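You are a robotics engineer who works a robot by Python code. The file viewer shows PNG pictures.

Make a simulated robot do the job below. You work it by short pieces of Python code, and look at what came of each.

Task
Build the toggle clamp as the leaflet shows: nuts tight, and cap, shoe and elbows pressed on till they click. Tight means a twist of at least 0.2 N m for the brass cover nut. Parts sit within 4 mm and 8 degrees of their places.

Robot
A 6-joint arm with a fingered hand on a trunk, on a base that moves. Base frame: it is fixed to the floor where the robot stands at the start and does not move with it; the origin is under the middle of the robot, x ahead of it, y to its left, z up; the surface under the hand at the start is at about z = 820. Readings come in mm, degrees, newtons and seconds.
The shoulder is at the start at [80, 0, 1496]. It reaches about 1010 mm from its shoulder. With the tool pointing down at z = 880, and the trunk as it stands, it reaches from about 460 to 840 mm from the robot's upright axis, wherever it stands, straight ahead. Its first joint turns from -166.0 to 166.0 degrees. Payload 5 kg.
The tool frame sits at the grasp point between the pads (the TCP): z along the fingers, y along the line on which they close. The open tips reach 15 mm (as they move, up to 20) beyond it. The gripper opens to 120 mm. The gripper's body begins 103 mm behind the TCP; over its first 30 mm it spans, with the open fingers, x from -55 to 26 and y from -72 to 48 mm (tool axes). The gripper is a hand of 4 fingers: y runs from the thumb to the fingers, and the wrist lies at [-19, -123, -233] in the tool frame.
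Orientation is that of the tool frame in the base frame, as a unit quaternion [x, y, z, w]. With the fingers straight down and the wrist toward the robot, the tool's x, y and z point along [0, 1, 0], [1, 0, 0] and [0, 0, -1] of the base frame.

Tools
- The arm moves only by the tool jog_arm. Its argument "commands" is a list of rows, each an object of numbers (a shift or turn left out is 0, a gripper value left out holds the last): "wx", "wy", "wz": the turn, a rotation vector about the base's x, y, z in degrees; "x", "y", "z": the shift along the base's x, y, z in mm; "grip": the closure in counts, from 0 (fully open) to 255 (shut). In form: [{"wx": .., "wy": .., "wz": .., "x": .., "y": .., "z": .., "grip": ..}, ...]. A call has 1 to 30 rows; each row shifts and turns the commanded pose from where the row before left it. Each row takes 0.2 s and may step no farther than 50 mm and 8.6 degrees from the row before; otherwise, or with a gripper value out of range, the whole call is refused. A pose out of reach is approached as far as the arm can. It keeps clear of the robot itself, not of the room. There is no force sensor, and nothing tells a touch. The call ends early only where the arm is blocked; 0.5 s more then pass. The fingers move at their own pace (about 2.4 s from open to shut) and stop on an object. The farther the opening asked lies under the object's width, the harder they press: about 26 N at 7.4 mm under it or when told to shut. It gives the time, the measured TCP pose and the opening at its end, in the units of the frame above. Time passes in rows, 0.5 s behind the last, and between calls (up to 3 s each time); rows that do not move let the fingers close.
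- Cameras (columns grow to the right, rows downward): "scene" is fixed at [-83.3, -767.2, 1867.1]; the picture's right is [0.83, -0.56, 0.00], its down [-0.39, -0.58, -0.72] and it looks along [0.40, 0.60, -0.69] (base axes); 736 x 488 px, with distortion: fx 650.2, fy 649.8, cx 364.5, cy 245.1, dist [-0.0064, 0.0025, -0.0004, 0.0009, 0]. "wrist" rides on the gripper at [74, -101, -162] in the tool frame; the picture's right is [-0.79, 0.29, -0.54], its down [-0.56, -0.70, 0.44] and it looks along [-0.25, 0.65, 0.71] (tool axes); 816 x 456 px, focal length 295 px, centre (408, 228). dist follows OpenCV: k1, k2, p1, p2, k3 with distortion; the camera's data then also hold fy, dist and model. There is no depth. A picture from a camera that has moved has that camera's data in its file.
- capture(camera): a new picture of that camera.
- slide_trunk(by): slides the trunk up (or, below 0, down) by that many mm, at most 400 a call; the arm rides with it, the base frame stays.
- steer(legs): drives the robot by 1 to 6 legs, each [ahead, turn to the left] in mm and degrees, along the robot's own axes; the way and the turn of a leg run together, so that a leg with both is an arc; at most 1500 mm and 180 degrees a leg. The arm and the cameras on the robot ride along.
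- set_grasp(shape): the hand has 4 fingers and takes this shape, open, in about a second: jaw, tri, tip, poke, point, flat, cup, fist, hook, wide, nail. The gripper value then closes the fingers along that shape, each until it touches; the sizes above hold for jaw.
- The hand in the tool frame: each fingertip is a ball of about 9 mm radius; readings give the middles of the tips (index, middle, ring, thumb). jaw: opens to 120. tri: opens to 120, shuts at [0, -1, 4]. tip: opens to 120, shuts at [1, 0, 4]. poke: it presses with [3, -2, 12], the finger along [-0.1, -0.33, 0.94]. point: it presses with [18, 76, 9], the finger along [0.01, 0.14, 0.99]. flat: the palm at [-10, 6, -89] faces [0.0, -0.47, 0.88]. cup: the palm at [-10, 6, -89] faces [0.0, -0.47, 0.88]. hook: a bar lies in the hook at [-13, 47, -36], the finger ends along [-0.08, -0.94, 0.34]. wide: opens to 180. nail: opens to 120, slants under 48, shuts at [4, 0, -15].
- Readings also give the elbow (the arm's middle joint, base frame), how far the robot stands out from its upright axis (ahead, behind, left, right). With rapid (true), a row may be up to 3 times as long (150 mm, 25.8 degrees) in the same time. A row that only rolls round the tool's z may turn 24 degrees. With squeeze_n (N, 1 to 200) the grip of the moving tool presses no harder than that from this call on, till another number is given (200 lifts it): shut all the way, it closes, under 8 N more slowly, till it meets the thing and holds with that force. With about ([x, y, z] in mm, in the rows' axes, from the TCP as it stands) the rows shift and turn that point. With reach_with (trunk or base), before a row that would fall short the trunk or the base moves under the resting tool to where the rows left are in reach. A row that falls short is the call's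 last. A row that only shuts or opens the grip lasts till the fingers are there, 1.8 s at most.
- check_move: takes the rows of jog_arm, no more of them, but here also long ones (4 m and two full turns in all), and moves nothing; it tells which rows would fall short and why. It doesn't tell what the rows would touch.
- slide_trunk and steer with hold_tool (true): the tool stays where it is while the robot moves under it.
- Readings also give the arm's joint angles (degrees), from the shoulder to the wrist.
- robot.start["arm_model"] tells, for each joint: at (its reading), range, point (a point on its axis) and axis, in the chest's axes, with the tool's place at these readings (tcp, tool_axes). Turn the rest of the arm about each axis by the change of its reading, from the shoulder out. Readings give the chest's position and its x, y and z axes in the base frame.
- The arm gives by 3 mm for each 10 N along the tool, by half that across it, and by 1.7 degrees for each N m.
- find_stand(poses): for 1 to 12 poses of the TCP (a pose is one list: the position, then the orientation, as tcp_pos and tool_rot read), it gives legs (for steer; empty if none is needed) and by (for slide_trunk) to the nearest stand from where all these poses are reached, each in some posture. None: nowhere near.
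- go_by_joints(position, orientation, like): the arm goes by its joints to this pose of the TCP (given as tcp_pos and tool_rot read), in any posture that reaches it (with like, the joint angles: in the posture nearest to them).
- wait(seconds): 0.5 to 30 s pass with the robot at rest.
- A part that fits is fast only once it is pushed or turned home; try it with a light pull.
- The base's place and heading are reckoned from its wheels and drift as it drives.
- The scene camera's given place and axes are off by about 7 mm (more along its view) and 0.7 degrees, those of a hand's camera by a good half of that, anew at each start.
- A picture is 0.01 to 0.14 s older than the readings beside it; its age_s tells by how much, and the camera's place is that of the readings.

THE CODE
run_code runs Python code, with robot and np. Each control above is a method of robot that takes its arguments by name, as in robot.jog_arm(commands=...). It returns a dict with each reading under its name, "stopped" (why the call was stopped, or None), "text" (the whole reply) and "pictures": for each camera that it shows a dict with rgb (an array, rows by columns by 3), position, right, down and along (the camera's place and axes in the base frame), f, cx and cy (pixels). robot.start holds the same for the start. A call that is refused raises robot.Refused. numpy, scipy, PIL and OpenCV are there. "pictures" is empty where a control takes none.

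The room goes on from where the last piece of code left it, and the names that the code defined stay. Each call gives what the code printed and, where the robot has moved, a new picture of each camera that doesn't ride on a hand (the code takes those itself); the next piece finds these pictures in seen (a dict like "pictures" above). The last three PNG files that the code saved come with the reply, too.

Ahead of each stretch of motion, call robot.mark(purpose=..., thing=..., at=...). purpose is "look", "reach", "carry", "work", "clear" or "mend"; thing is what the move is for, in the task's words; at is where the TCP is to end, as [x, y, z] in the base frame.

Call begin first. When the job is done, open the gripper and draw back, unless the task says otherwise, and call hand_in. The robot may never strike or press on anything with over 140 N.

Request:
begin()

```text
The code runs in /workdir/runs/start0.
t: 0.0
tcp_pos: [644.3, 310.2, 1123.2]
tool_rot: [0.707, 0.707, 0.001, -0.001]
opening: 119.6
shape: jaw
fingertips: [[9.0, 67.9, 3.9], [-14.0, 68.9, 5.5], [-35.6, 69.3, 0.2], [-0.1, -68.9, 1.7]]
joint angles: [-33.3, 31.0, 0.0, 99.0, -19.4, -97.4, 25.1]
elbow: [283.7, 133.6, 1168.0]
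trunk travel left (down, up): [-775.0, 65.0]
robot x, y, heading: [1.9, -1.9, 0.1]
stands out: [736.0, 296.0, 401.0, 338.0]
chest position: [0.9, 1.0, 1495.8]
chest axes: [[1.0, 0.0, -0.0001], [0.0, 1.0, -0.0001], [0.0001, 0.0001, 1.0]]
at 0 s; pictures: scene
```

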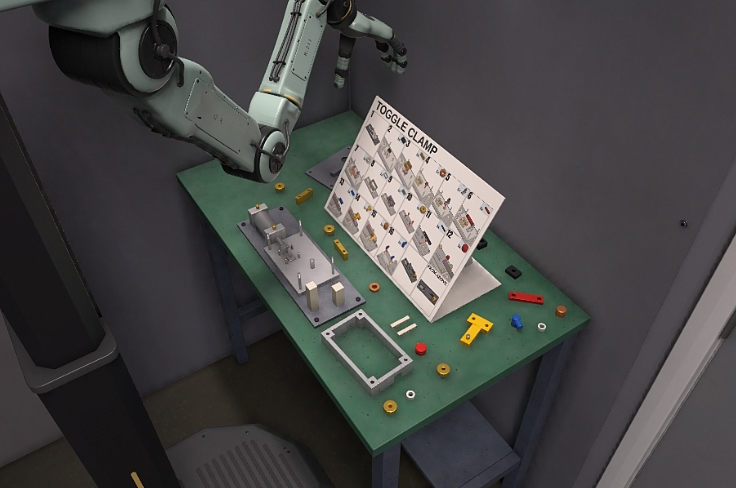

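```python
from PIL import Image
import cv2, os
print(robot.start.keys())
for k,v in robot.start.items():
    if k not in('pictures',): print(k, v if k!='text' else '')
s=robot.capture(camera='scene'); w=robot.capture(camera='wrist')
print(s.keys())
ps=s['pictures']['scene']; pw=w['pictures']['wrist']
print({k:v for k,v in ps.items() if k!='rgb'})
print({k:v for k,v in pw.items() if k!='rgb'})
Image.fromarray(ps['rgb']).resize((736*2,488*2),Image.LANCZOS).save('s.png')
Image.fromarray(pw['rgb']).resize((816*2,456*2),Image.LANCZOS).save('w.png')
print(os.getcwd(), os.listdir('.'))
```

```text
dict_keys(['stopped', 'text', 't', 'tcp_pos', 'tool_rot', 'opening', 'shape', 'fingertips', 'joint angles', 'elbow', 'trunk travel left (down, up)', 'robot x, y, heading', 'stands out', 'chest position', 'chest axes', 'pictures', 'arm_model'])
stopped None
text 
t 0.0
tcp_pos [644.3, 310.2, 1123.2]
tool_rot [0.707, 0.707, 0.001, -0.001]
opening 119.6
shape jaw
fingertips [[9.0, 67.9, 3.9], [-14.0, 68.9, 5.5], [-35.6, 69.3, 0.2], [-0.1, -68.9, 1.7]]
joint angles [-33.3, 31.0, 0.0, 99.0, -19.4, -97.4, 25.1]
elbow [283.7, 133.6, 1168.0]
trunk travel left (down, up) [-775.0, 65.0]
robot x, y, heading [1.9, -1.9, 0.1]
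stands out [736.0, 296.0, 401.0, 338.0]
chest position [0.9, 1.0, 1495.8]
chest axes [[1.0, 0.0, -0.0001], [0.0, 1.0, -0.0001], [0.0001, 0.0001, 1.0]]
arm_model {'at': [-33.31, 31.02, 0.0, 99.03, -19.45, -97.42, 25.11], 'range': [[-164.0, 164.0], [-66.0, 124.0], [0.0, 0.0], [2.0, 147.0], [-164.0, 164.0], [-115.0, 115.0], [-172.0, 172.0]], 'point': [[79.9, -0.2, 105.1], [79.9, -0.2, 0.1], [132.5, 34.4, -104.6], [283.0, 133.3, -328.8], [373.3, 192.7, -288.4], [521.2, 289.9, -139.7], [563.3, 289.9, -195.6]], 'axis': [[0.0001, 0.0001, -1.0], [0.5492, -0.8357, 0.0], [0.0, 0.0, 0.0], [0.5492, -0.8357, 0.0], [0.6396, 0.4203, 0.6437], [0.3388, -0.9057, 0.2548], [0.6016, 0.0004, -0.7988]], 'slides': [False, False, False, False, False, False, False], 'tcp': [644.0, 309.4, -372.7], 'tool_axes': [[0.0002, 1.0, 0.0006], [1.0, -0.0002, -0.0003], [-0.0003, 0.0006, -1.0]]}
dict_keys(['stopped', 'text', 'taken', 'pictures'])
{'position': array([ -83.3, -767.2, 1867.1]), 'right': array([ 0.8292, -0.559 ,  0.    ]), 'down': array([-0.3885, -0.5763, -0.719 ]), 'along': array([ 0.4019,  0.5962, -0.695 ]), 'f': 650.2, 'cx': 364.5, 'cy': 245.1, 'fy': 649.8, 'dist': array([-0.0064,  0.0025, -0.0004,  0.0009,  0.    ]), 'model': 'radial', 'age_s': 0.07}
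{'position': array([ 543. ,  384.2, 1283.7]), 'right': array([ 0.2887, -0.7894,  0.5417]), 'down': array([-0.701 , -0.5597, -0.4419]), 'along': array([ 0.6521, -0.2522, -0.7149]), 'f': 294.7, 'cx': 408.0, 'cy': 228.0, 'age_s': 0.093}
/workdir/runs/start0 ['now.json', '.link', '.new', '.mark', 's.png', 'w.png', '.shown', 'printed.txt', 'pics']
at 0 s; pictures: s.png, w.png
```

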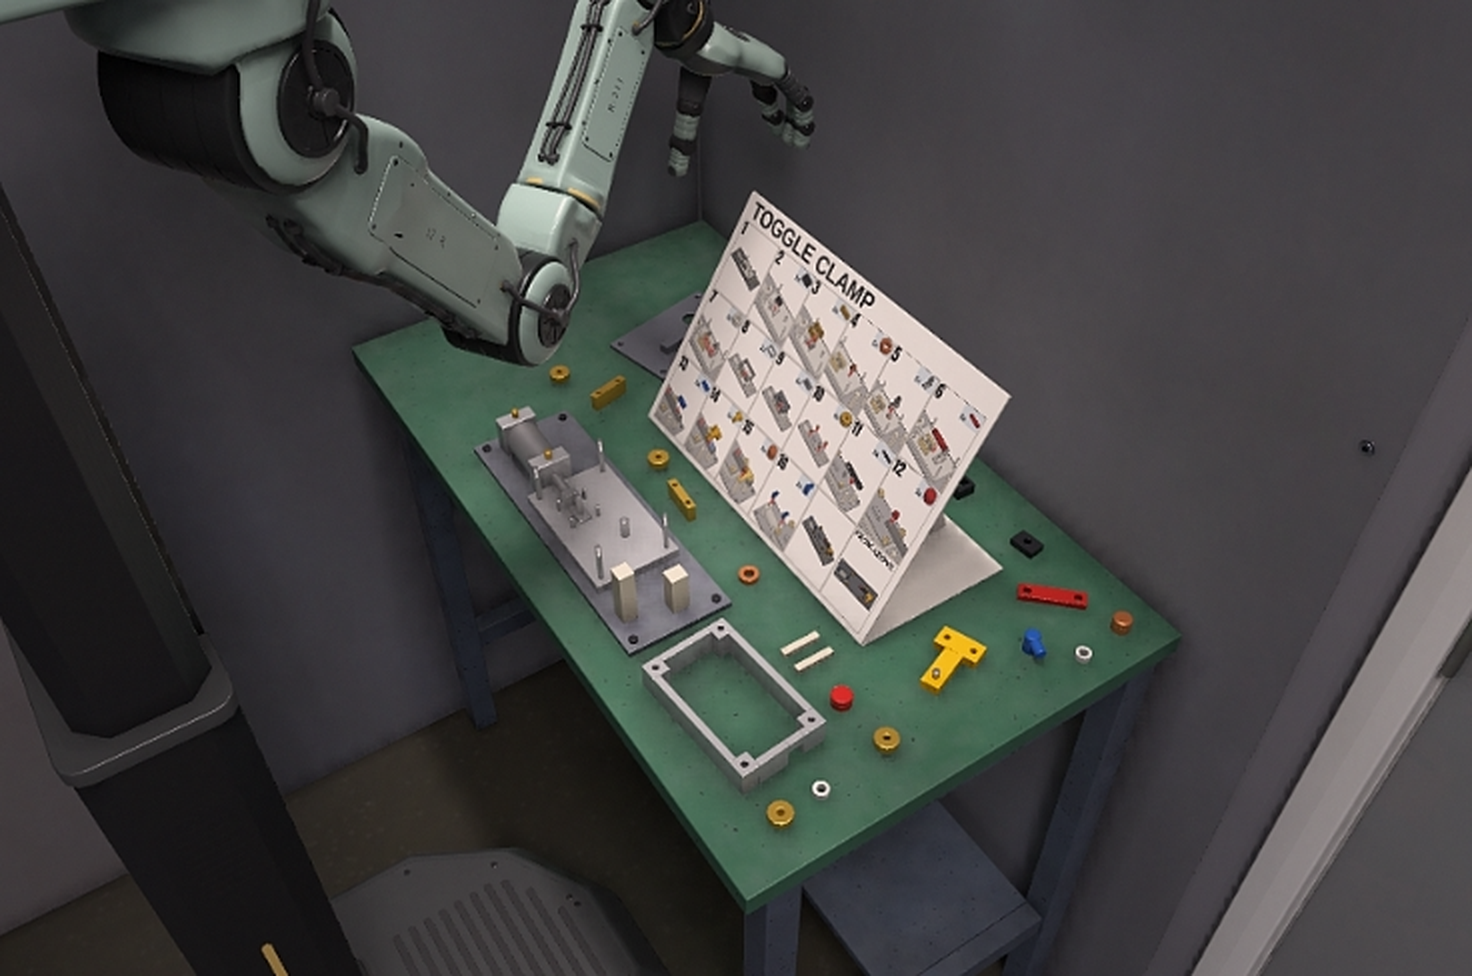

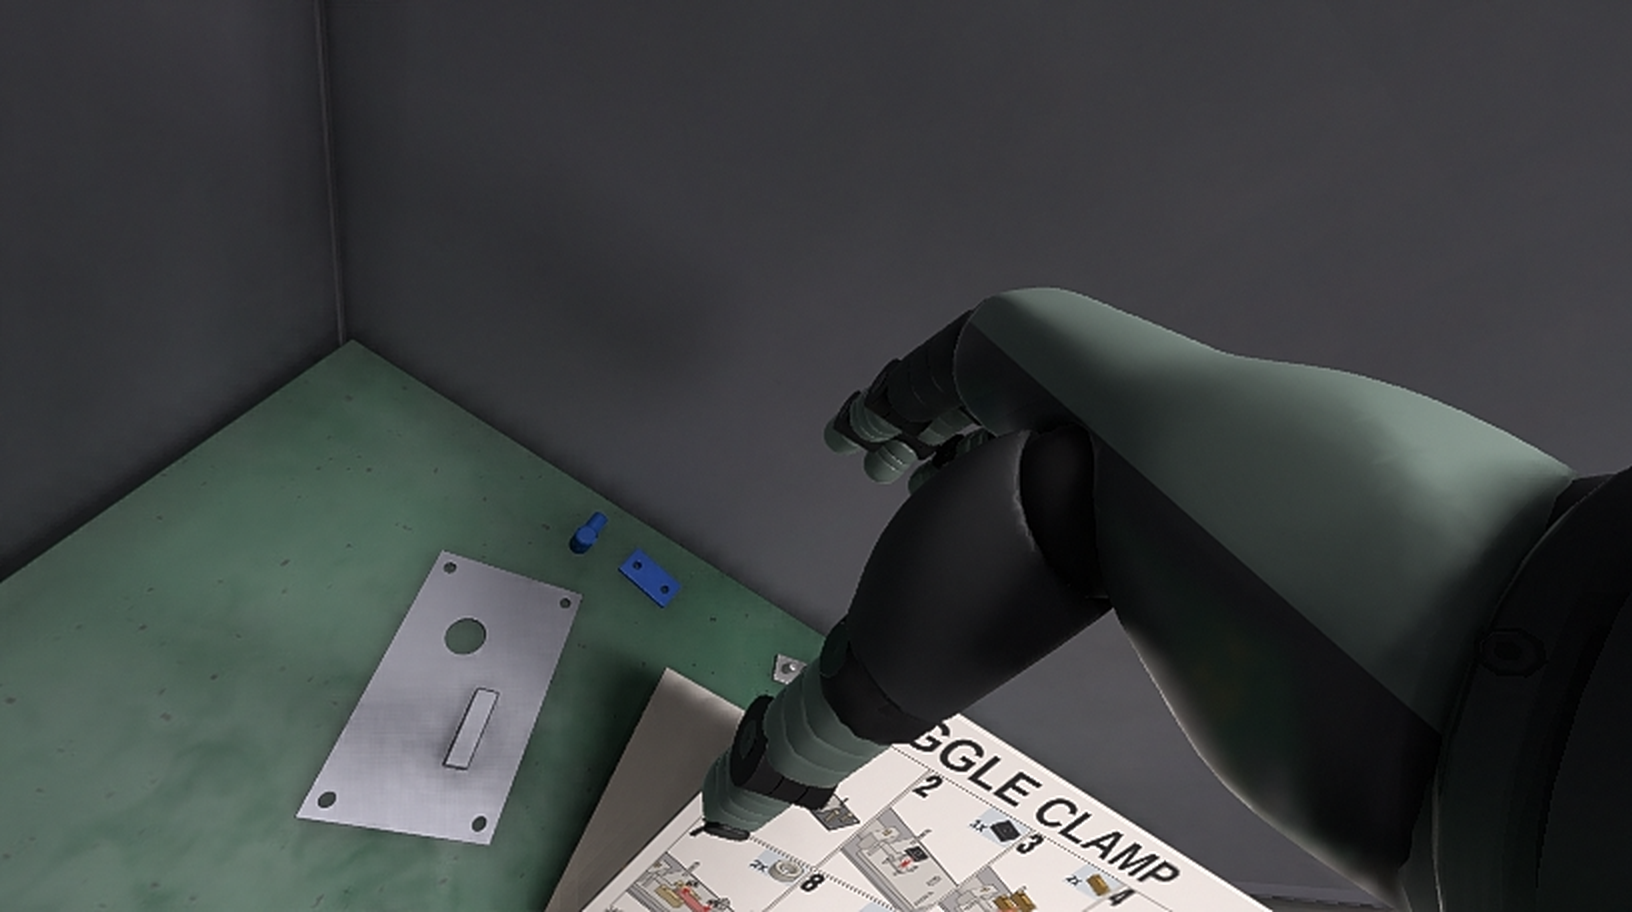

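```python
lib = r'''
import numpy as np, cv2
from PIL import Image, ImageDraw
from scipy.spatial.transform import Rotation as Rot
def camR(p): return np.array([p['right'],p['down'],p['along']],float)
def proj(p,P):
    P=np.asarray(P,float); c=(P-p['position'])@camR(p).T
    x=c[...,0]/c[...,2]; y=c[...,1]/c[...,2]
    if 'dist' in p:
        k1,k2,p1,p2,k3=p['dist']; r2=x*x+y*y; rad=1+k1*r2+k2*r2*r2+k3*r2**3
        x,y=x*rad+2*p1*x*y+p2*(r2+2*x*x), y*rad+p1*(r2+2*y*y)+2*p2*x*y
    return np.stack([p['f']*x+p['cx'],p.get('fy',p['f'])*y+p['cy']],-1)
def ray(p,uv):
    uv=np.asarray(uv,float); x=(uv[...,0]-p['cx'])/p['f']; y=(uv[...,1]-p['cy'])/p.get('fy',p['f'])
    if 'dist' in p:
        k1,k2,p1,p2,k3=p['dist']; x0,y0=x,y
        for i in range(5):
            r2=x*x+y*y; rad=1+k1*r2+k2*r2*r2+k3*r2**3
            x,y=(x0-(2*p1*x*y+p2*(r2+2*x*x)))/rad,(y0-(p1*(r2+2*y*y)+2*p2*x*y))/rad
    d=np.stack([x,y,np.ones_like(x)],-1)@camR(p)
    return d/np.linalg.norm(d,axis=-1,keepdims=True)
def onz(p,uv,z):
    d=ray(p,uv); t=(z-p['position'][2])/d[...,2]
    return p['position']+d*np.asarray(t)[...,None]
def tri(obs):
    A=np.zeros((3,3));b=np.zeros(3)
    for p,uv in obs:
        d=ray(p,uv);M=np.eye(3)-np.outer(d,d);A+=M;b+=M@p['position']
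    X=np.linalg.solve(A,b)
    return X,[np.round(proj(p,X)-uv,1) for p,uv in obs]
def warp(p,O,U,V,W,H,s):
    g=np.stack(np.meshgrid(np.arange(int(W*s))/s,np.arange(int(H*s))/s),-1)
    P=np.asarray(O,float)+g[...,:1]*np.asarray(U,float)+g[...,1:]*np.asarray(V,float)
    uv=proj(p,P).astype(np.float32)
    dz=(P-p['position'])@np.asarray(p['along'])
    uv[dz<=1]=-100
    return cv2.remap(p['rgb'],uv[...,0],uv[...,1],cv2.INTER_CUBIC)
def top(p,x0,x1,y0,y1,z,s,grid=50,name=None):
    # picture: up=+x, left=+y
    im=warp(p,[x1,y1,z],[0,-1,0],[-1,0,0],y1-y0,x1-x0,s)
    im=Image.fromarray(im); d=ImageDraw.Draw(im,'RGBA')
    if grid:
        for x in range(int(np.ceil(x0/grid)*grid),int(x1)+1,grid):
            d.line([(0,(x1-x)*s),(im.width,(x1-x)*s)],fill=(255,255,255,50)); d.text((2,(x1-x)*s),str(x),fill=(255,255,0))
        for y in range(int(np.ceil(y0/grid)*grid),int(y1)+1,grid):
            d.line([((y1-y)*s,0),((y1-y)*s,im.height)],fill=(255,255,255,50)); d.text(((y1-y)*s+2,2),str(y),fill=(255,255,0))
    if name: im.save(name)
    return im
def crop(p,u0,v0,u1,v1,s,name=None,grid=0,pts=None,gain=1):
    a=p['rgb'] if isinstance(p,dict) else p
    if gain!=1: a=(255*(a/255.)**(1/gain)).astype(np.uint8)
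    u0,v0,u1,v1=[int(round(k)) for k in (u0,v0,u1,v1)]
    im=Image.fromarray(a).crop((u0,v0,u1,v1)).resize((int((u1-u0)*s),int((v1-v0)*s)),Image.BICUBIC)
    d=ImageDraw.Draw(im,'RGBA')
    if grid:
        for u in range(int(np.ceil(u0/grid)*grid),u1,grid):
            X=(u-u0+.5)*s; d.line([(X,0),(X,im.height)],fill=(0,255,255,45)); d.text((X+2,2),str(u),fill=(255,255,0))
        for v in range(int(np.ceil(v0/grid)*grid),v1,grid):
            Y=(v-v0+.5)*s; d.line([(0,Y),(im.width,Y)],fill=(0,255,255,45)); d.text((2,Y+2),str(v),fill=(255,255,0))
    if pts is not None:
        for q in np.asarray(pts).reshape(-1,2):
            X=(q[0]-u0+.5)*s;Y=(q[1]-v0+.5)*s; d.ellipse([X-1.5,Y-1.5,X+1.5,Y+1.5],fill=(255,0,255))
    if name: im.save(name)
    return im
def avgcap(robot,cam,n=4):
    L=[robot.capture(camera=cam)['pictures'][cam] for i in range(n)]
    p=dict(L[-1]); p['rgb']=np.mean([l['rgb'] for l in L],0).round().astype(np.uint8); return p
'''
open('lib.py','w').write(lib); exec(lib)
S0=avgcap(robot,'scene',12); W0=avgcap(robot,'wrist',4)
top(S0,300,950,-550,620,820,1.4,name='top.png')
crop(S0,315,85,515,335,6,'leaf.png',grid=0)
crop(S0,225,170,425,400,6,'fix.png',grid=0)
for uv in [(649/2,415/2),(862/2,643/2),(1002/2,568/2),(353/2,347/2),(748/2,908/2),(1181/2,635/2),(702/2,221/2)]: print(uv,onz(S0,np.array(uv)-.25,820).round())
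```

```text
(324.5, 207.5) [515. 298. 820.]
(431.0, 321.5) [ 509. -133.  820.]
(501.0, 284.0) [ 701. -136.  820.]
(176.5, 173.5) [265. 631. 820.]
(374.0, 454.0) [ 243. -311.  820.]
(590.5, 317.5) [ 790. -310.  820.]
(351.0, 110.5) [809. 629. 820.]
at 0 s; pictures: top.png, leaf.png, fix.png
```

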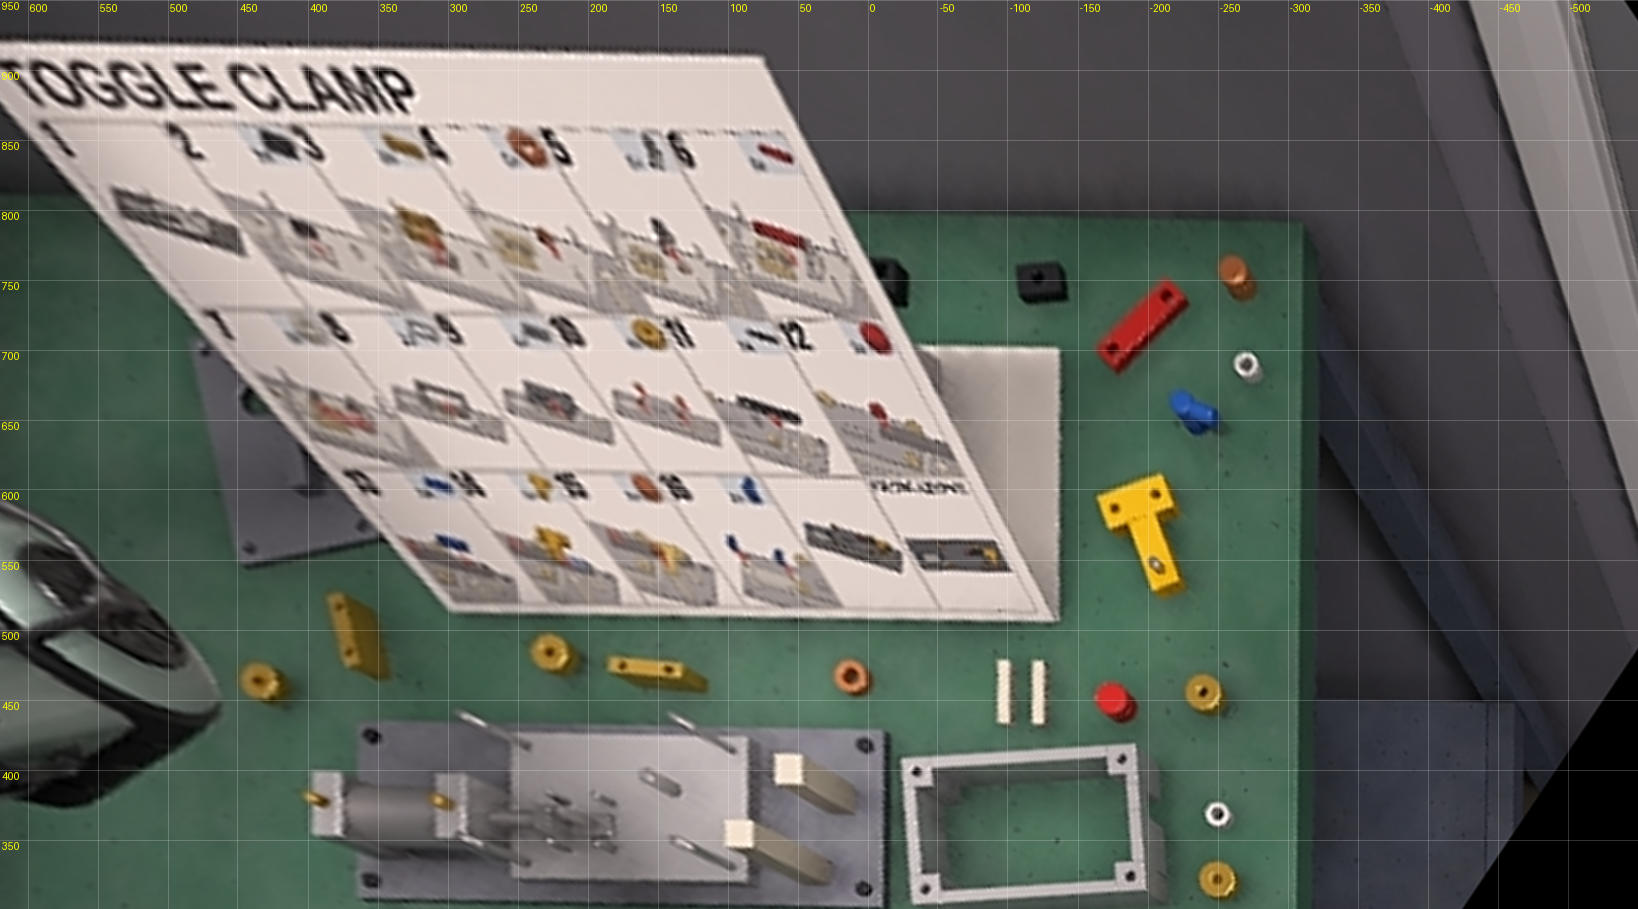

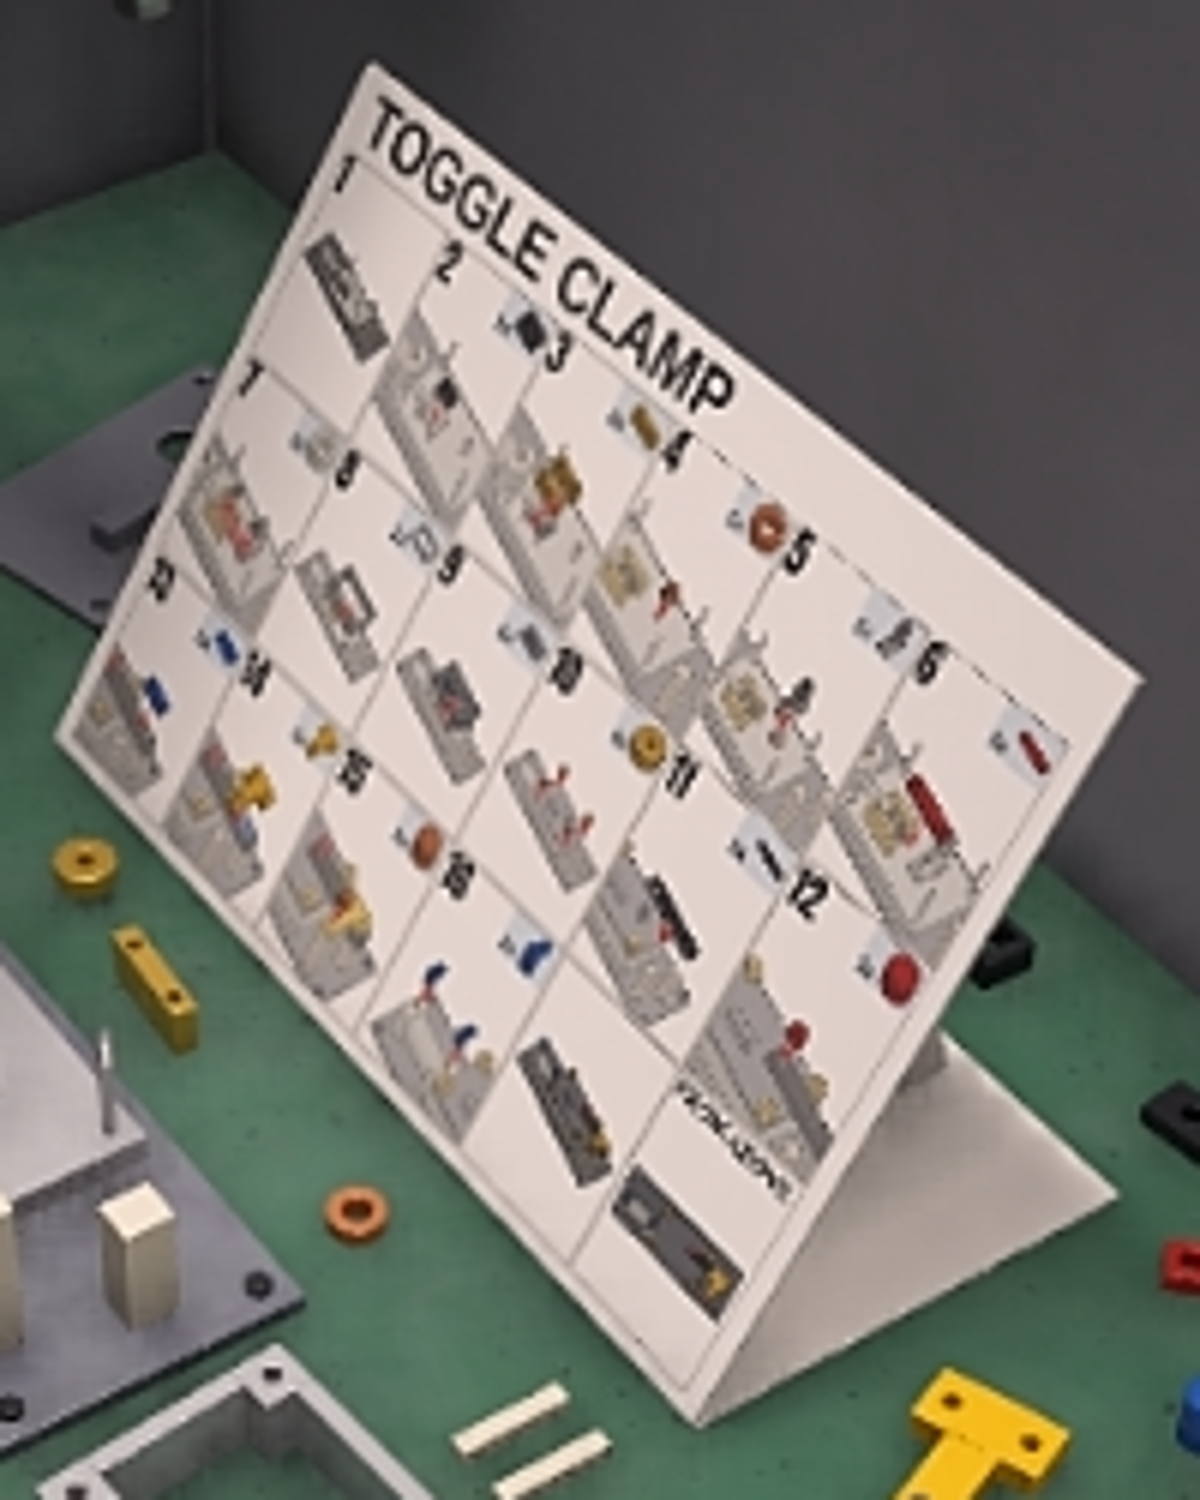

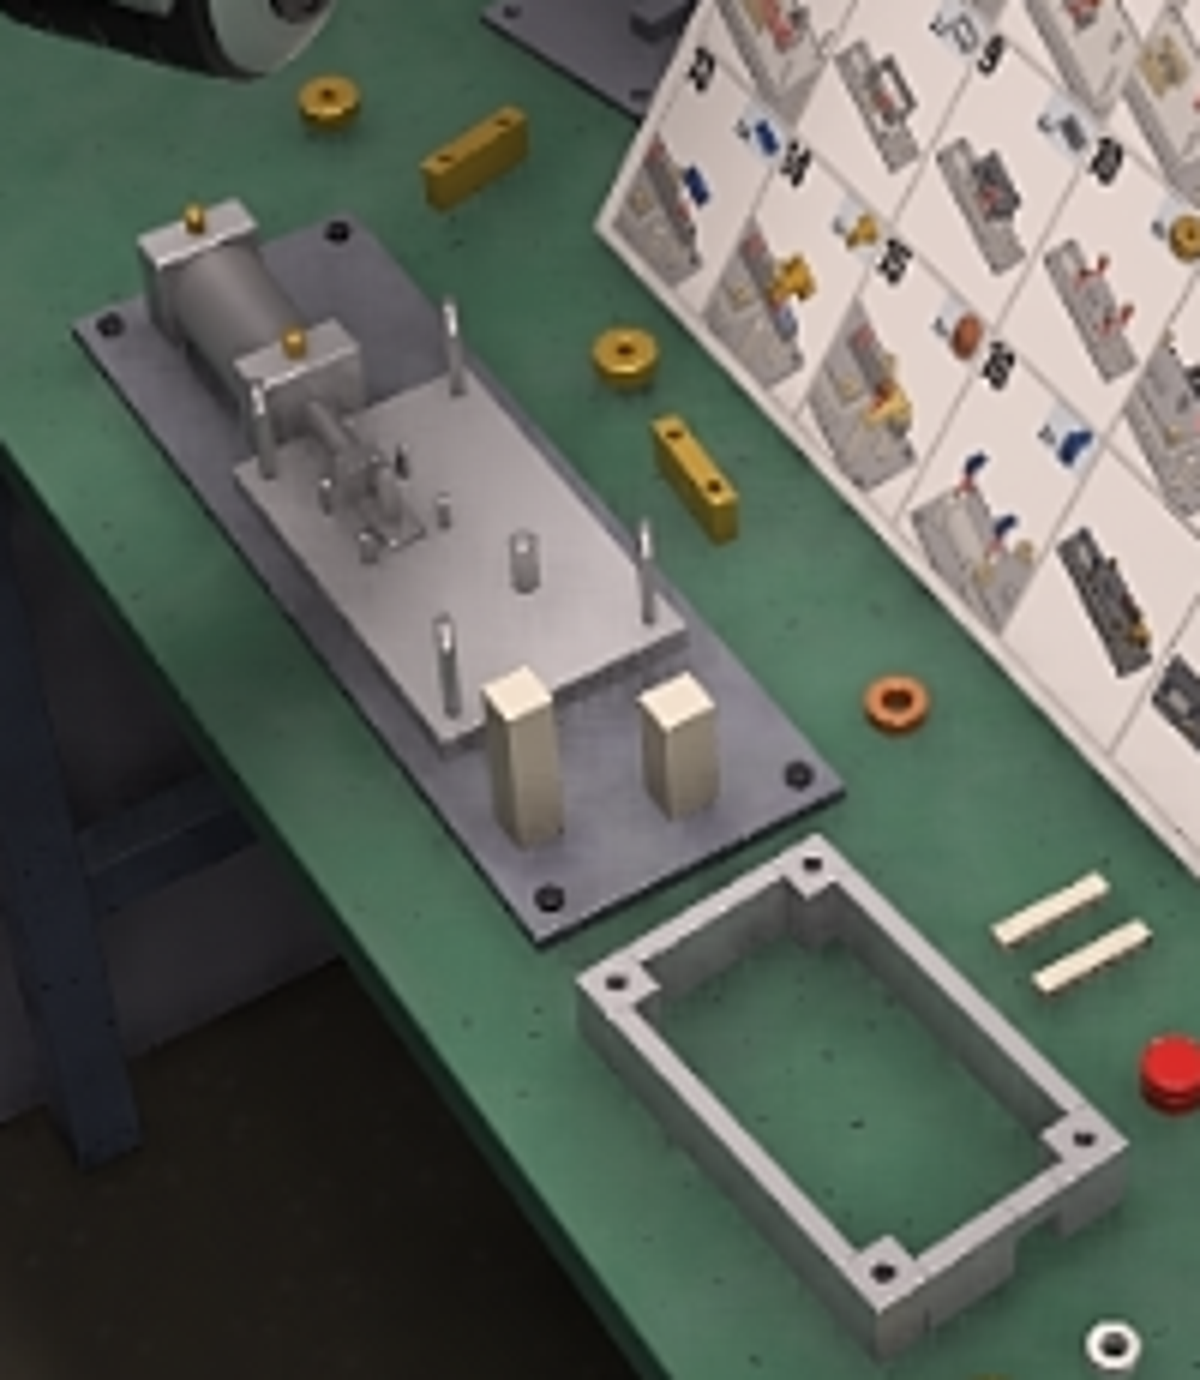

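```python
def ony(p,uv,y):
    d=ray(p,uv); t=(y-p['position'][1])/d[1]; return p['position']+d*t
TL=ony(S0,(315+372/6-.5,85+62/6-.5),298); TR=ony(S0,(315+1145/6-.5,85+680/6-.5),-133)
BL=onz(S0,(315+55/6-.5,85+738/6-.5),822);BR=onz(S0,(315+697/6-.5,85+1425/6-.5),822)
print(TL,TR,BL,BR)
U=(BR-BL)/np.linalg.norm(BR-BL); V=(BL+BR-TL-TR)/2; H=np.linalg.norm(V); V/=H
print(np.linalg.norm(BR-BL),H,U,V)
Image.fromarray(warp(S0,TL,U,V,432,H,3.6)).save('leaf.png')
top(W0,450,850,100,700,820,2.5,name='top.png')
import inspect
print([m for m in dir(robot) if not m.startswith('_')])
print(open('now.json').read()[:600]); print(os.listdir('pics'))
```

```text
[ 667.64376401  298.         1083.98910881] [ 664.51135665 -133.         1078.7775067 ] [512.18522533 295.92538557 822.        ] [ 506.54993428 -136.05442202  822.        ]
432.0165629636095 303.0582371296205 [-0.01304416 -0.99991492  0.        ] [-0.51709527 -0.00846213 -0.85588602]
['Refused', 'start']
{"scene": "pics/001_scene"}
['001_scene.png', '015_scene.json', '016_wrist.json', '009_scene.png', '000_scene.png', '013_scene.png', '010_scene.png', '014_scene.json', '011_scene.png', '006_scene.png', '009_scene.json', '002_scene.png', '007_scene.png', '011_scene.json', '000_wrist.json', '000_scene.json', '018_wrist.json', '005_scene.png', '013_scene.json', '017_wrist.json', '005_scene.json', '014_scene.png', '000_wrist.png', '019_wrist.png', '015_scene.png', '006_scene.json', '003_wrist.png', '007_scene.json', '003_wrist.json', '008_scene.png', '019_wrist.json', '017_wrist.png', '004_scene.json', '010_scene.json', '016_wrist.png', '002_scene.json', '012_scene.png', '004_scene.png', '018_wrist.png', '008_scene.json', '001_scene.json', '012_scene.json']
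at 0 s; pictures: leaf.png, top.png
```

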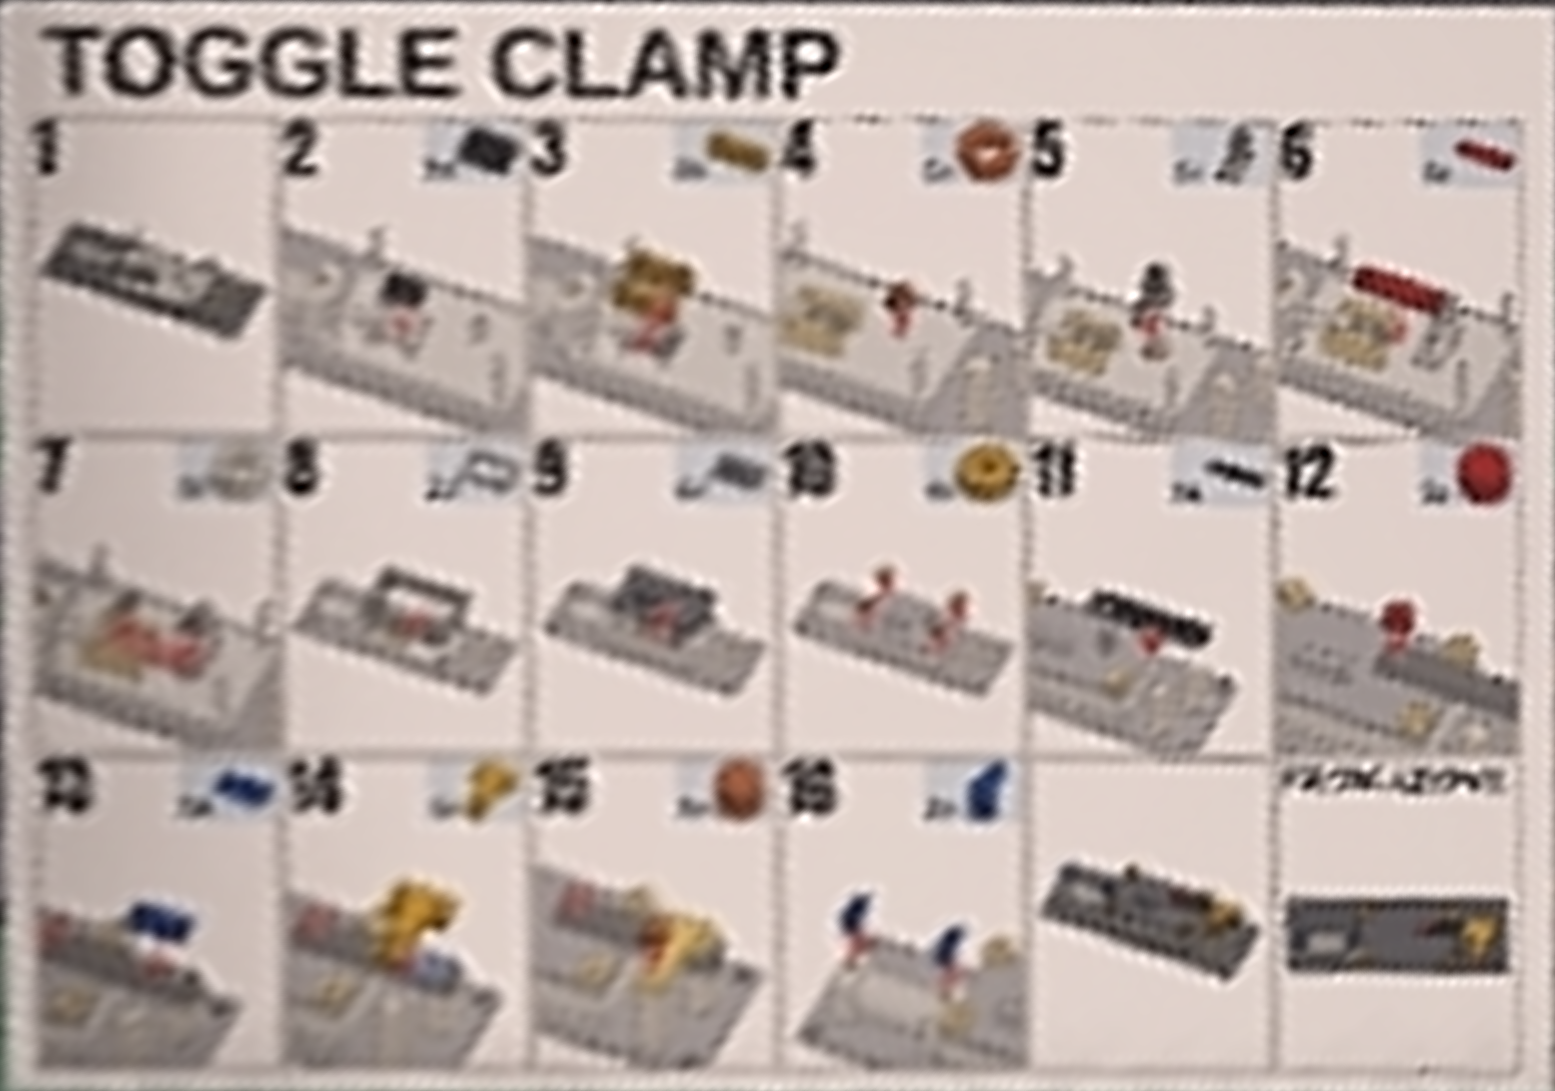

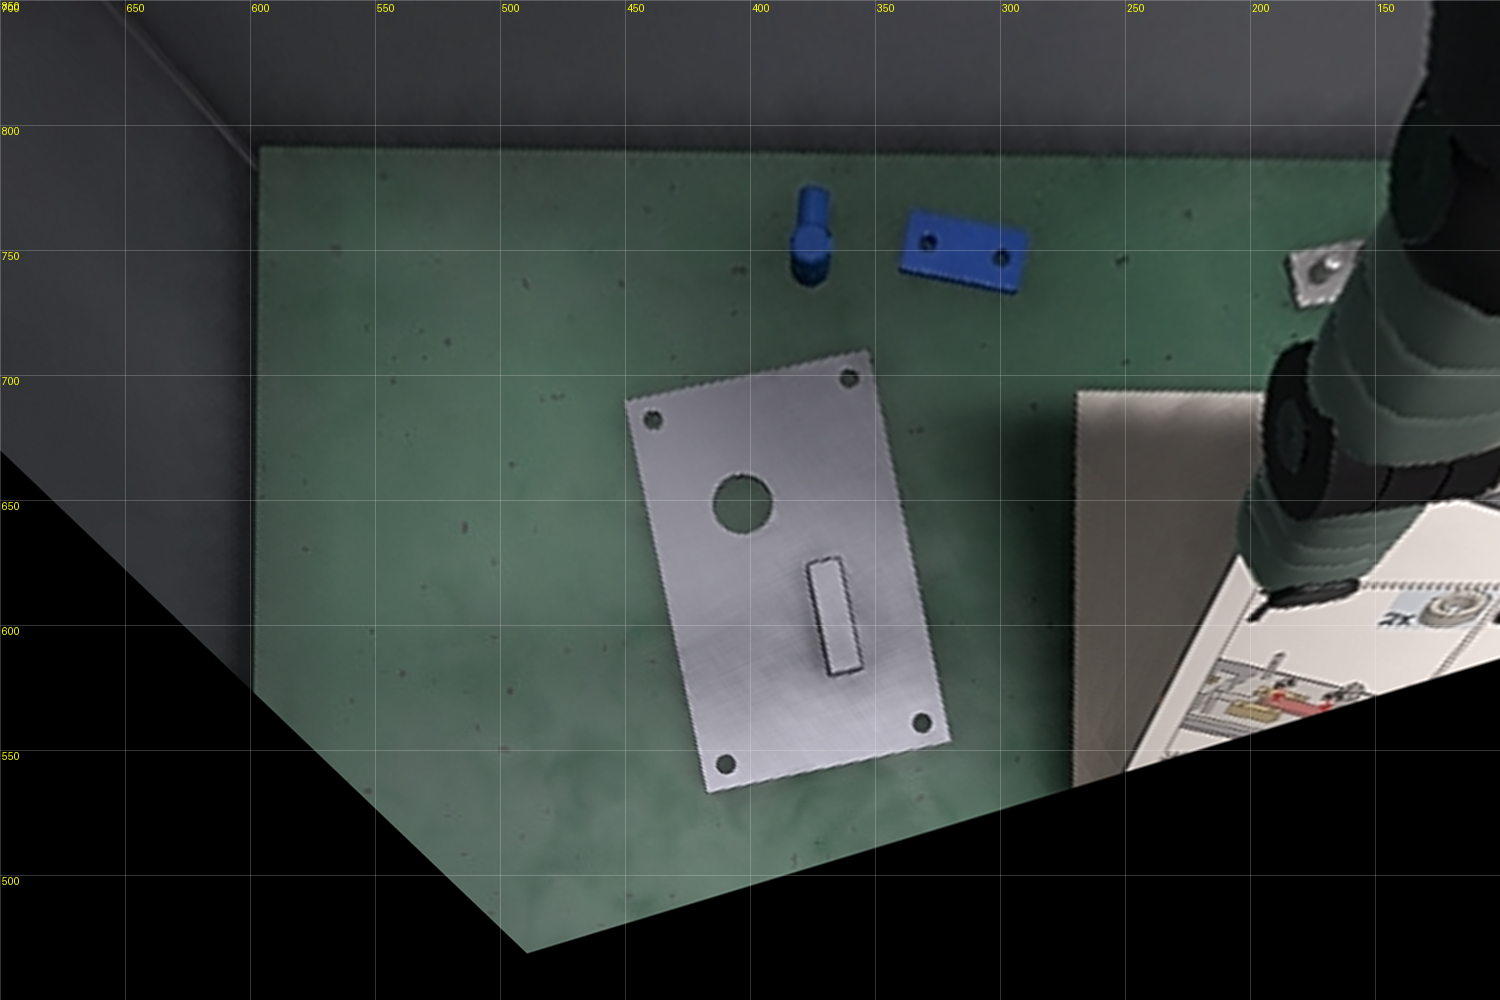

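```python
lib2=r'''
AM=robot.start['arm_model']
J_at=np.array(AM['at']);J_rng=np.array(AM['range']);J_pt=np.array(AM['point']);J_ax=np.array(AM['axis'])
J_ax[[0,1,3,4,5,6]]/=np.linalg.norm(J_ax[[0,1,3,4,5,6]],axis=1,keepdims=True)
T_tcp=np.array(AM['tcp']);T_R=Rot.from_matrix(np.array(AM['tool_axes']).T).as_matrix()
ACT=[0,1,3,4,5,6]
def rod(a,t):
    K=np.array([[0,-a[2],a[1]],[a[2],0,-a[0]],[-a[1],a[0],0]]);return np.eye(3)+np.sin(t)*K+(1-np.cos(t))*K@K
def fk(q):
    R=np.eye(3);t=np.zeros(3);pts={};axs={}
    for i in ACT:
        pts[i]=R@J_pt[i]+t;axs[i]=R@J_ax[i]
        Ri=rod(J_ax[i],np.radians(q[i]-J_at[i]))
        t=R@(J_pt[i]-Ri@J_pt[i])+t;R=R@Ri
    return R@T_tcp+t,R@T_R,pts,axs
def Rz(a): return Rot.from_euler('z',a,degrees=True).as_matrix()
def Rx(a): return Rot.from_euler('x',a,degrees=True).as_matrix()
def Ry(a): return Rot.from_euler('y',a,degrees=True).as_matrix()
R0=np.array([[0,1,0],[1,0,0],[0,0,-1.]])
def ori(yaw,pitch=0,roll=0):
    # yaw about base z; pitch about tool x (+: wrist rises); roll about tool y
    return Rz(yaw)@R0@Rx(pitch)@Ry(roll)
def ik(P,R,chest,q0,it=60):
    # chest: (x,y,z,heading)
    C=Rz(chest[3]);Pc=C.T@(np.asarray(P,float)-np.asarray(chest[:3],float));Rc=C.T@R
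    q=np.array(q0,float)
    for k in range(it):
        p,r,pts,axs=fk(q)
        e=np.r_[Pc-p,200*Rot.from_matrix(Rc@r.T).as_rotvec()]
        if np.linalg.norm(e)<.05:break
        Jm=np.array([np.r_[np.cross(axs[i],p-pts[i]),200*axs[i]] for i in ACT]).T
        d=np.degrees(Jm.T@np.linalg.solve(Jm@Jm.T+25*np.eye(6),e))
        d*=min(1,20/np.abs(d).max())
        q[ACT]+=d;q=np.clip(q,J_rng[:,0],J_rng[:,1])
    return q,np.linalg.norm(e)
def armpts(q,chest):
    p,r,pts,axs=fk(q);C=Rz(chest[3]);c=np.asarray(chest[:3],float)
    return {k:C@v+c for k,v in pts.items()}
'''
open('lib2.py','w').write(lib2);exec(lib2)
np.set_printoptions(precision=1,suppress=True,linewidth=160)
print(ori(0,20)@np.array([-19,-123,-233]))
q0=J_at.copy()
for ch in [(0,0,1496,0),(0,0,1560,0),(-150,0,1496,0),(-150,150,1496,0),(-200,100,1400,0)]:
    print('chest',ch)
    for P,yaw in [((370,170,860),0),((370,170,860),90),((370,170,860),-90),((370,170,860),45),((370,170,860),-45),((740,-120,825),0),((740,-120,825),45),((320,-250,825),0),((745,375,825),0)]:
        q,e=ik(P,ori(yaw),ch,q0);a=armpts(q,ch)
        print(P,yaw,q,round(e,1),'elb',a[3],'wr',a[5])
```

```text
[-35.9 -19.  261. ]
chest (0, 0, 1496, 0)
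(370, 170, 860) 0 [-42.  -22.    0.  116.6 -25.8 -67.6  46.2] 0.0 elb [  -6.8  -78.3 1104.2] wr [ 247.1  150.6 1093. ]
(370, 170, 860) 90 [ -8.7  -9.5   0.  106.8  36.5 -90.7 -78.7] 0.0 elb [  51.3   -4.5 1088.2] wr [ 389.4   47.2 1093. ]
(370, 170, 860) -90 [ -47.4    2.6    0.    94.5  -28.9 -115.   127.2] 43.9 elb [ 118.7   42.1 1091.2] wr [ 350.1  294.  1095. ]
(370, 170, 860) 45 [-17.7 -21.6   0.  116.4  18.1 -62.2 -31.1] 0.0 elb [ -28.8  -34.9 1103.4] wr [ 296.8   69.4 1093. ]
(370, 170, 860) -45 [ -52.1  -10.2    0.   107.4  -37.3 -100.    91.3] 0.0 elb [  59.2  -26.7 1088.5] wr [ 269.4  243.2 1093. ]
(740, -120, 825) 0 [ 14.5  28.3   0.   51.5  12.5 -44.4 -20.7] 0.0 elb [ 299.9  -57.2 1156.1] wr [ 617.1 -139.4 1058. ]
(740, -120, 825) 45 [ 20.5  41.2   0.   30.1  37.6 -59.3 -80.9] 13.1 elb [ 358.3 -104.2 1215.1] wr [ 648.3 -212.4 1069.6]
(320, -250, 825) 0 [ 66.5 -12.    0.  103.2  34.5 -77.1 -70.2] 0.0 elb [  61.3   42.9 1089.8] wr [ 197.2 -269.4 1058. ]
(745, 375, 825) 0 [-33.3  45.9   0.   22.  -25.1 -38.8  46.8] 39.8 elb [ 346.8  174.9 1240.4] wr [ 597.8  339.5 1076.5]
chest (0, 0, 1560, 0)
(370, 170, 860) 0 [-42.  -20.9   0.  105.1 -28.3 -58.3  51.5] 0.0 elb [  -1.1  -73.2 1165.9] wr [ 247.1  150.6 1093. ]
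(370, 170, 860) 90 [ -8.7  -8.8   0.   95.4  36.9 -82.1 -85.1] 0.0 elb [  56.3   -3.7 1151.8] wr [ 389.4   47.2 1093. ]
(370, 170, 860) -90 [ -47.3    3.4    0.    82.5  -26.3 -112.6  132.9] 0.0 elb [ 122.5   45.9 1156. ] wr [ 350.6  292.9 1093. ]
(370, 170, 860) 45 [-17.7 -20.5   0.  104.8  20.4 -52.3 -35.2] 0.0 elb [ -21.6  -32.6 1165.3] wr [ 296.9   69.4 1093. ]
(370, 170, 860) -45 [-52.1  -9.4   0.   96.  -36.7 -91.5  97.7] 0.0 elb [  62.4  -22.7 1152.1] wr [ 269.4  243.2 1093. ]
(740, -120, 825) 0 [ 14.5  38.    0.   21.6  21.  -25.  -30.9] 0.0 elb [ 352.3  -70.8 1263.4] wr [ 617.1 -139.4 1058. ]
(740, -120, 825) 45 [ 20.5  39.3   0.   26.   35.9 -53.6 -81.8] 52.3 elb [ 349.6 -101.1 1269.8] wr [ 623.8 -203.6 1092.6]
(320, -250, 825) 0 [ 66.5 -10.4   0.   90.8  36.4 -68.3 -76.7] 0.0 elb [  66.    32.  1152.6] wr [ 197.2 -269.4 1058. ]
(745, 375, 825) 0 [-33.3  41.8   0.   22.7 -19.8 -34.5  42.4] 83.4 elb [ 330.8  164.5 1282.3] wr [ 573.3  323.7 1101. ]
chest (-150, 0, 1496, 0)
(370, 170, 860) 0 [-25.4  -4.2   0.  101.6 -16.7 -64.2  28.2] 0.0 elb [ -61.8    3.8 1087.2] wr [ 247.1  150.6 1093. ]
(370, 170, 860) 90 [ -5.9  11.6   0.   82.8  36.8 -90.  -82.6] 0.0 elb [  49.4   12.1 1105.2] wr [ 389.4   47.1 1093. ]
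(370, 170, 860) -90 [ -34.9   19.4    0.    71.7  -32.  -111.1  118.5] 0.0 elb [  71.1   98.2 1125.1] wr [ 350.6  292.9 1093. ]
(370, 170, 860) 45 [-10.7  -1.    0.   98.3  21.6 -66.9 -37.4] 0.0 elb [ -39.2    5.7 1088.4] wr [ 296.9   69.4 1093. ]
(370, 170, 860) -45 [-35.6   5.2   0.   91.1 -36.4 -89.4  78.7] 0.0 elb [  -8.6   43.9 1094.2] wr [ 269.4  243.2 1093. ]
(740, -120, 825) 0 [ 11.4  56.9   0.    2.    8.9 -22.4 -16.6] 78.1 elb [ 285.1  -72.  1306.5] wr [ 550.9 -125.7 1098.1]
(740, -120, 825) 45 [ 16.6  57.2   0.    6.3  31.9 -46.8 -74.8] 134.7 elb [ 277.9 -104.1 1308. ] wr [ 552.8 -186.  1121.8]
(320, -250, 825) 0 [ 45.2  -0.    0.   91.3  27.9 -66.1 -51. ] 0.0 elb [ -42.8  -27.6 1089. ] wr [ 197.2 -269.4 1058. ]
(745, 375, 825) 0 [-27.2  50.4   0.   22.  -11.7 -38.6  29.2] 150.3 elb [ 230.8  154.6 1266.4] wr [ 508.4  297.5 1126.7]
chest (-150, 150, 1496, 0)
(370, 170, 860) 0 [ -0.1  -8.9   0.  106.3  -0.1 -60.4   0.1] 0.0 elb [ -94.9  149.8 1087.9] wr [ 247.1  150.6 1093. ]
(370, 170, 860) 90 [  12.6   13.     0.    81.    36.7 -100.7  -97.7] 0.0 elb [  55.9  121.7 1108.1] wr [ 389.4   47.2 1093. ]
(370, 170, 860) -90 [ -18.8    9.1    0.    86.2  -36.3 -105.5  102. ] 0.0 elb [  26.8  182.8 1100.2] wr [ 350.6  292.9 1093. ]
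(370, 170, 860) 45 [ 12.4  -0.7   0.   98.   31.3 -77.2 -59. ] 0.0 elb [ -37.3  142.7 1088.5] wr [ 296.9   69.4 1093. ]
(370, 170, 860) -45 [-15.4  -4.    0.  101.5 -32.2 -79.   61.4] 0.0 elb [ -60.4  152.5 1087.3] wr [ 269.4  243.2 1093. ]
(740, -120, 825) 0 [ 22.8  57.2   0.    4.7  14.2 -27.2 -29.1] 118.2 elb [ 264.6    9.1 1307.9] wr [ 524.2  -99.9 1113.7]
(740, -120, 825) 45 [ 26.7  51.8   0.   22.   27.4 -61.1 -76.6] 177.8 elb [ 237.3   -4.6 1275. ] wr [ 519.5 -146.3 1143.3]
(320, -250, 825) 0 [ 57.5  17.7   0.   68.3  33.2 -67.8 -65.3] 0.0 elb [  16.3   14.3 1120.1] wr [ 197.2 -269.4 1058. ]
(745, 375, 825) 0 [-16.6  48.6   0.   22.   -8.4 -34.7  19.1] 99.9 elb [ 247.   244.2 1255.8] wr [ 541.9  332.  1106.2]
chest (-200, 100, 1400, 0)
(370, 170, 860) 0 [ -7.9   0.7   0.  112.7  -4.9 -76.7   7.4] 0.0 elb [-77.1 105.8 993.5] wr [ 247.1  150.6 1093. ]
(370, 170, 860) 90 [   5.9   20.     0.    86.9   38.7 -107.   -84.2] 0.0 elb [  54.8   81.7 1030.9] wr [ 389.4   47.1 1093. ]
(370, 170, 860) -90 [ -22.3   19.5    0.    87.7  -38.7 -115.    97.2] 11.8 elb [  39.6  165.4 1029.4] wr [ 350.6  293.  1093.1]
(370, 170, 860) 45 [  4.2   7.1   0.  105.   27.1 -86.4 -44.6] 0.0 elb [ -31.7   93.4 1000.9] wr [ 296.8   69.4 1093. ]
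(370, 170, 860) -45 [-20.2   6.7   0.  105.6 -33.2 -93.9  57.4] 0.0 elb [ -39.6  129.5 1000.2] wr [ 269.4  243.2 1093. ]
(740, -120, 825) 0 [ 18.   65.1   0.    2.   12.1 -31.4 -23.5] 97.2 elb [ 246.7  -19.  1263.8] wr [ 530.2 -110.8 1095.8]
(740, -120, 825) 45 [ 22.   63.    0.    9.9  31.2 -55.7 -75.6] 154.5 elb [ 232.5  -42.8 1249.8] wr [ 523.  -160.3 1112.7]
(320, -250, 825) 0 [ 49.4  15.6   0.   87.5  27.8 -78.4 -49. ] 0.0 elb [ -24.3  -11.7 1018.5] wr [ 197.2 -269.4 1058. ]
(745, 375, 825) 0 [-19.   56.2   0.   22.   -9.7 -42.5  21.2] 109.4 elb [ 220.2  217.1 1206.1] wr [ 527.3  323.1 1098.9]
at 0 s; pictures: none, as the robot has not moved
```

```python
lib3=r'''
ST={'P':np.array(robot.start['tcp_pos']),'R':Rot.from_quat(robot.start['tool_rot']).as_matrix(),'r':robot.start}
def row(dP,dR,grip=None):
    w=np.degrees(Rot.from_matrix(dR).as_rotvec())
    r=dict(x=float(dP[0]),y=float(dP[1]),z=float(dP[2]),wx=float(w[0]),wy=float(w[1]),wz=float(w[2]))
    if grip is not None: r['grip']=float(grip)
    return r
def chk(wps):
    P,R=ST['P'],ST['R'];rows=[]
    for p,r in wps:
        p=np.asarray(p,float);rows.append(row(p-P,r@R.T));P,R=p,r
    return robot.check_move(commands=rows)
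'''
open('lib3.py','w').write(lib3);exec(lib3)
for yaw in [0,45,90,120,-45,-90]:
    r=chk([((420,170,1100),ori(0)),((360,160,950),ori(yaw)),((360,160,850),ori(yaw))]);print(yaw,r['text'])
for P in [(310,-255,825),(320,90,850),(320,230,850)]:
    r=chk([((420,170,1100),ori(0)),((P[0],P[1],950),ori(0)),(P,ori(0))]);print(P,r['text'])
# wall corner
def plane(p,a,b):
    n=np.cross(ray(p,a),ray(p,b));return n/np.linalg.norm(n)
for v in [(160,0),(170,160)]: print(ray(W0,v)[:2]/np.linalg.norm(ray(W0,v)[:2])*100)
for v in [(349,60),(350,108)]: print(ray(S0,v)[:2]/np.linalg.norm(ray(S0,v)[:2])*100)
print('legs',onz(S0,(243,362),0),'wall foot',onz(S0,(150,400),0),onz(S0,(250,343),0))
for z in (200,300,400,500): print(z,'stool',[onz(S0,u,z).round() for u in [(402,442),(469,401),(521,458)]],'base',[onz(S0,u,z).round() for u in [(205,428),(255,425),(305,446),(330,488)]])
crop(S0,0,200,736,488,2.2,'s.png',gain=1.6)
```

```text
0 would fall short: row 2, 3 (row 2: the arm would meet the robot's body; short by 54.0 mm and 0.0 degrees; the last pose is in reach with the trunk moved by -200.0 mm; with reach_with the robot looks for a place from which the rows are in reach)
fingertips at the last pose, as now bent (base frame): [[428.0, 167.0, 846.0], [429.0, 145.0, 845.0], [429.0, 123.0, 850.0], [291.0, 159.0, 848.0]]
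45 would fall short: row 2, 3 (row 2: the arm would meet the robot's body; short by 77.0 mm and 22.0 degrees; the last pose is in reach with the trunk moved by -200.0 mm; with reach_with the robot looks for a place from which the rows are in reach)
fingertips at the last pose, as now bent (base frame): [[402.0, 213.0, 846.0], [419.0, 198.0, 845.0], [434.0, 183.0, 850.0], [311.0, 110.0, 848.0]]
90 every row is in reach
fingertips at the last pose, as now bent (base frame): [[352.0, 227.0, 846.0], [374.0, 228.0, 845.0], [396.0, 228.0, 850.0], [360.0, 90.0, 848.0]]
120 would fall short: row 2 (row 2: joint 5 at its end (1 is at the shoulder); short by 14.0 mm and 12.0 degrees; another posture of the arm reaches the last pose; with reach_with the robot looks for a place from which the rows are in reach)
fingertips at the last pose, as now bent (base frame): [[319.0, 214.0, 846.0], [337.0, 226.0, 845.0], [357.0, 237.0, 850.0], [394.0, 100.0, 848.0]]
-45 every row is in reach
fingertips at the last pose, as now bent (base frame): [[414.0, 117.0, 846.0], [399.0, 101.0, 845.0], [383.0, 85.0, 850.0], [311.0, 208.0, 848.0]]
-90 would fall short: row 2, 3 (row 2: joint 5 at its end (1 is at the shoulder); short by 102.0 mm and 57.0 degrees; the last pose is in reach with the trunk moved by 50.0 mm; with reach_with the robot looks for a place from which the rows are in reach)
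fingertips at the last pose, as now bent (base frame): [[368.0, 91.0, 846.0], [346.0, 90.0, 845.0], [324.0, 90.0, 850.0], [360.0, 228.0, 848.0]]
(310, -255, 825) would fall short: row 2, 3 (row 2: joint 3 at its end (1 is at the shoulder); short by 417.0 mm and 0.0 degrees; another posture of the arm reaches the last pose; with reach_with the robot looks for a place from which the rows are in reach)
fingertips at the last pose, as now bent (base frame): [[378.0, -248.0, 821.0], [379.0, -270.0, 820.0], [379.0, -292.0, 825.0], [241.0, -256.0, 823.0]]
(320, 90, 850) would fall short: row 2, 3 (row 2: the arm would meet the robot's body; short by 118.0 mm and 0.0 degrees; no clear posture reaches the last pose from here; it does with the base 100.0 mm ahead and 0.0 to the left; it does with the tool turned by [0.0, -30.0, 0.0] degrees about the base axes; with reach_with the robot looks for a place from which the rows are in reach)
fingertips at the last pose, as now bent (base frame): [[388.0, 97.0, 846.0], [389.0, 75.0, 845.0], [389.0, 53.0, 850.0], [251.0, 89.0, 848.0]]
(320, 230, 850) every row is in reach
fingertips at the last pose, as now bent (base frame): [[388.0, 237.0, 846.0], [389.0, 215.0, 845.0], [389.0, 193.0, 850.0], [251.0, 229.0, 848.0]]
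[74.8 66.4]
[74.9 66.3]
[53.7 84.3]
[53.7 84.3]
legs [317.1 584.7   0. ] wall foot [ -8.  618.7   0. ] [374.8 645.4   0. ]
200 stool [array([523., -57., 200.]), array([766., -60., 200.]), array([ 766., -279.,  200.])] base [array([ 81., 293., 200.]), array([204., 222., 200.]), array([290.,  85., 200.]), array([284., -58., 200.])]
300 stool [array([486., -99., 300.]), array([ 715., -102.,  300.]), array([ 715., -308.,  300.])] base [array([ 71., 230., 300.]), array([187., 163., 300.]), array([268.,  34., 300.]), array([ 262., -100.,  300.])]
400 stool [array([ 450., -142.,  400.]), array([ 664., -145.,  400.]), array([ 664., -338.,  400.])] base [array([ 61., 166., 400.]), array([170., 103., 400.]), array([245., -17., 400.]), array([ 240., -143.,  400.])]
500 stool [array([ 414., -184.,  500.]), array([ 613., -187.,  500.]), array([ 613., -367.,  500.])] base [array([ 52., 103., 500.]), array([153.,  44., 500.]), array([223., -68., 500.]), array([ 218., -186.,  500.])]
at 0 s; pictures: scene, s.png
```

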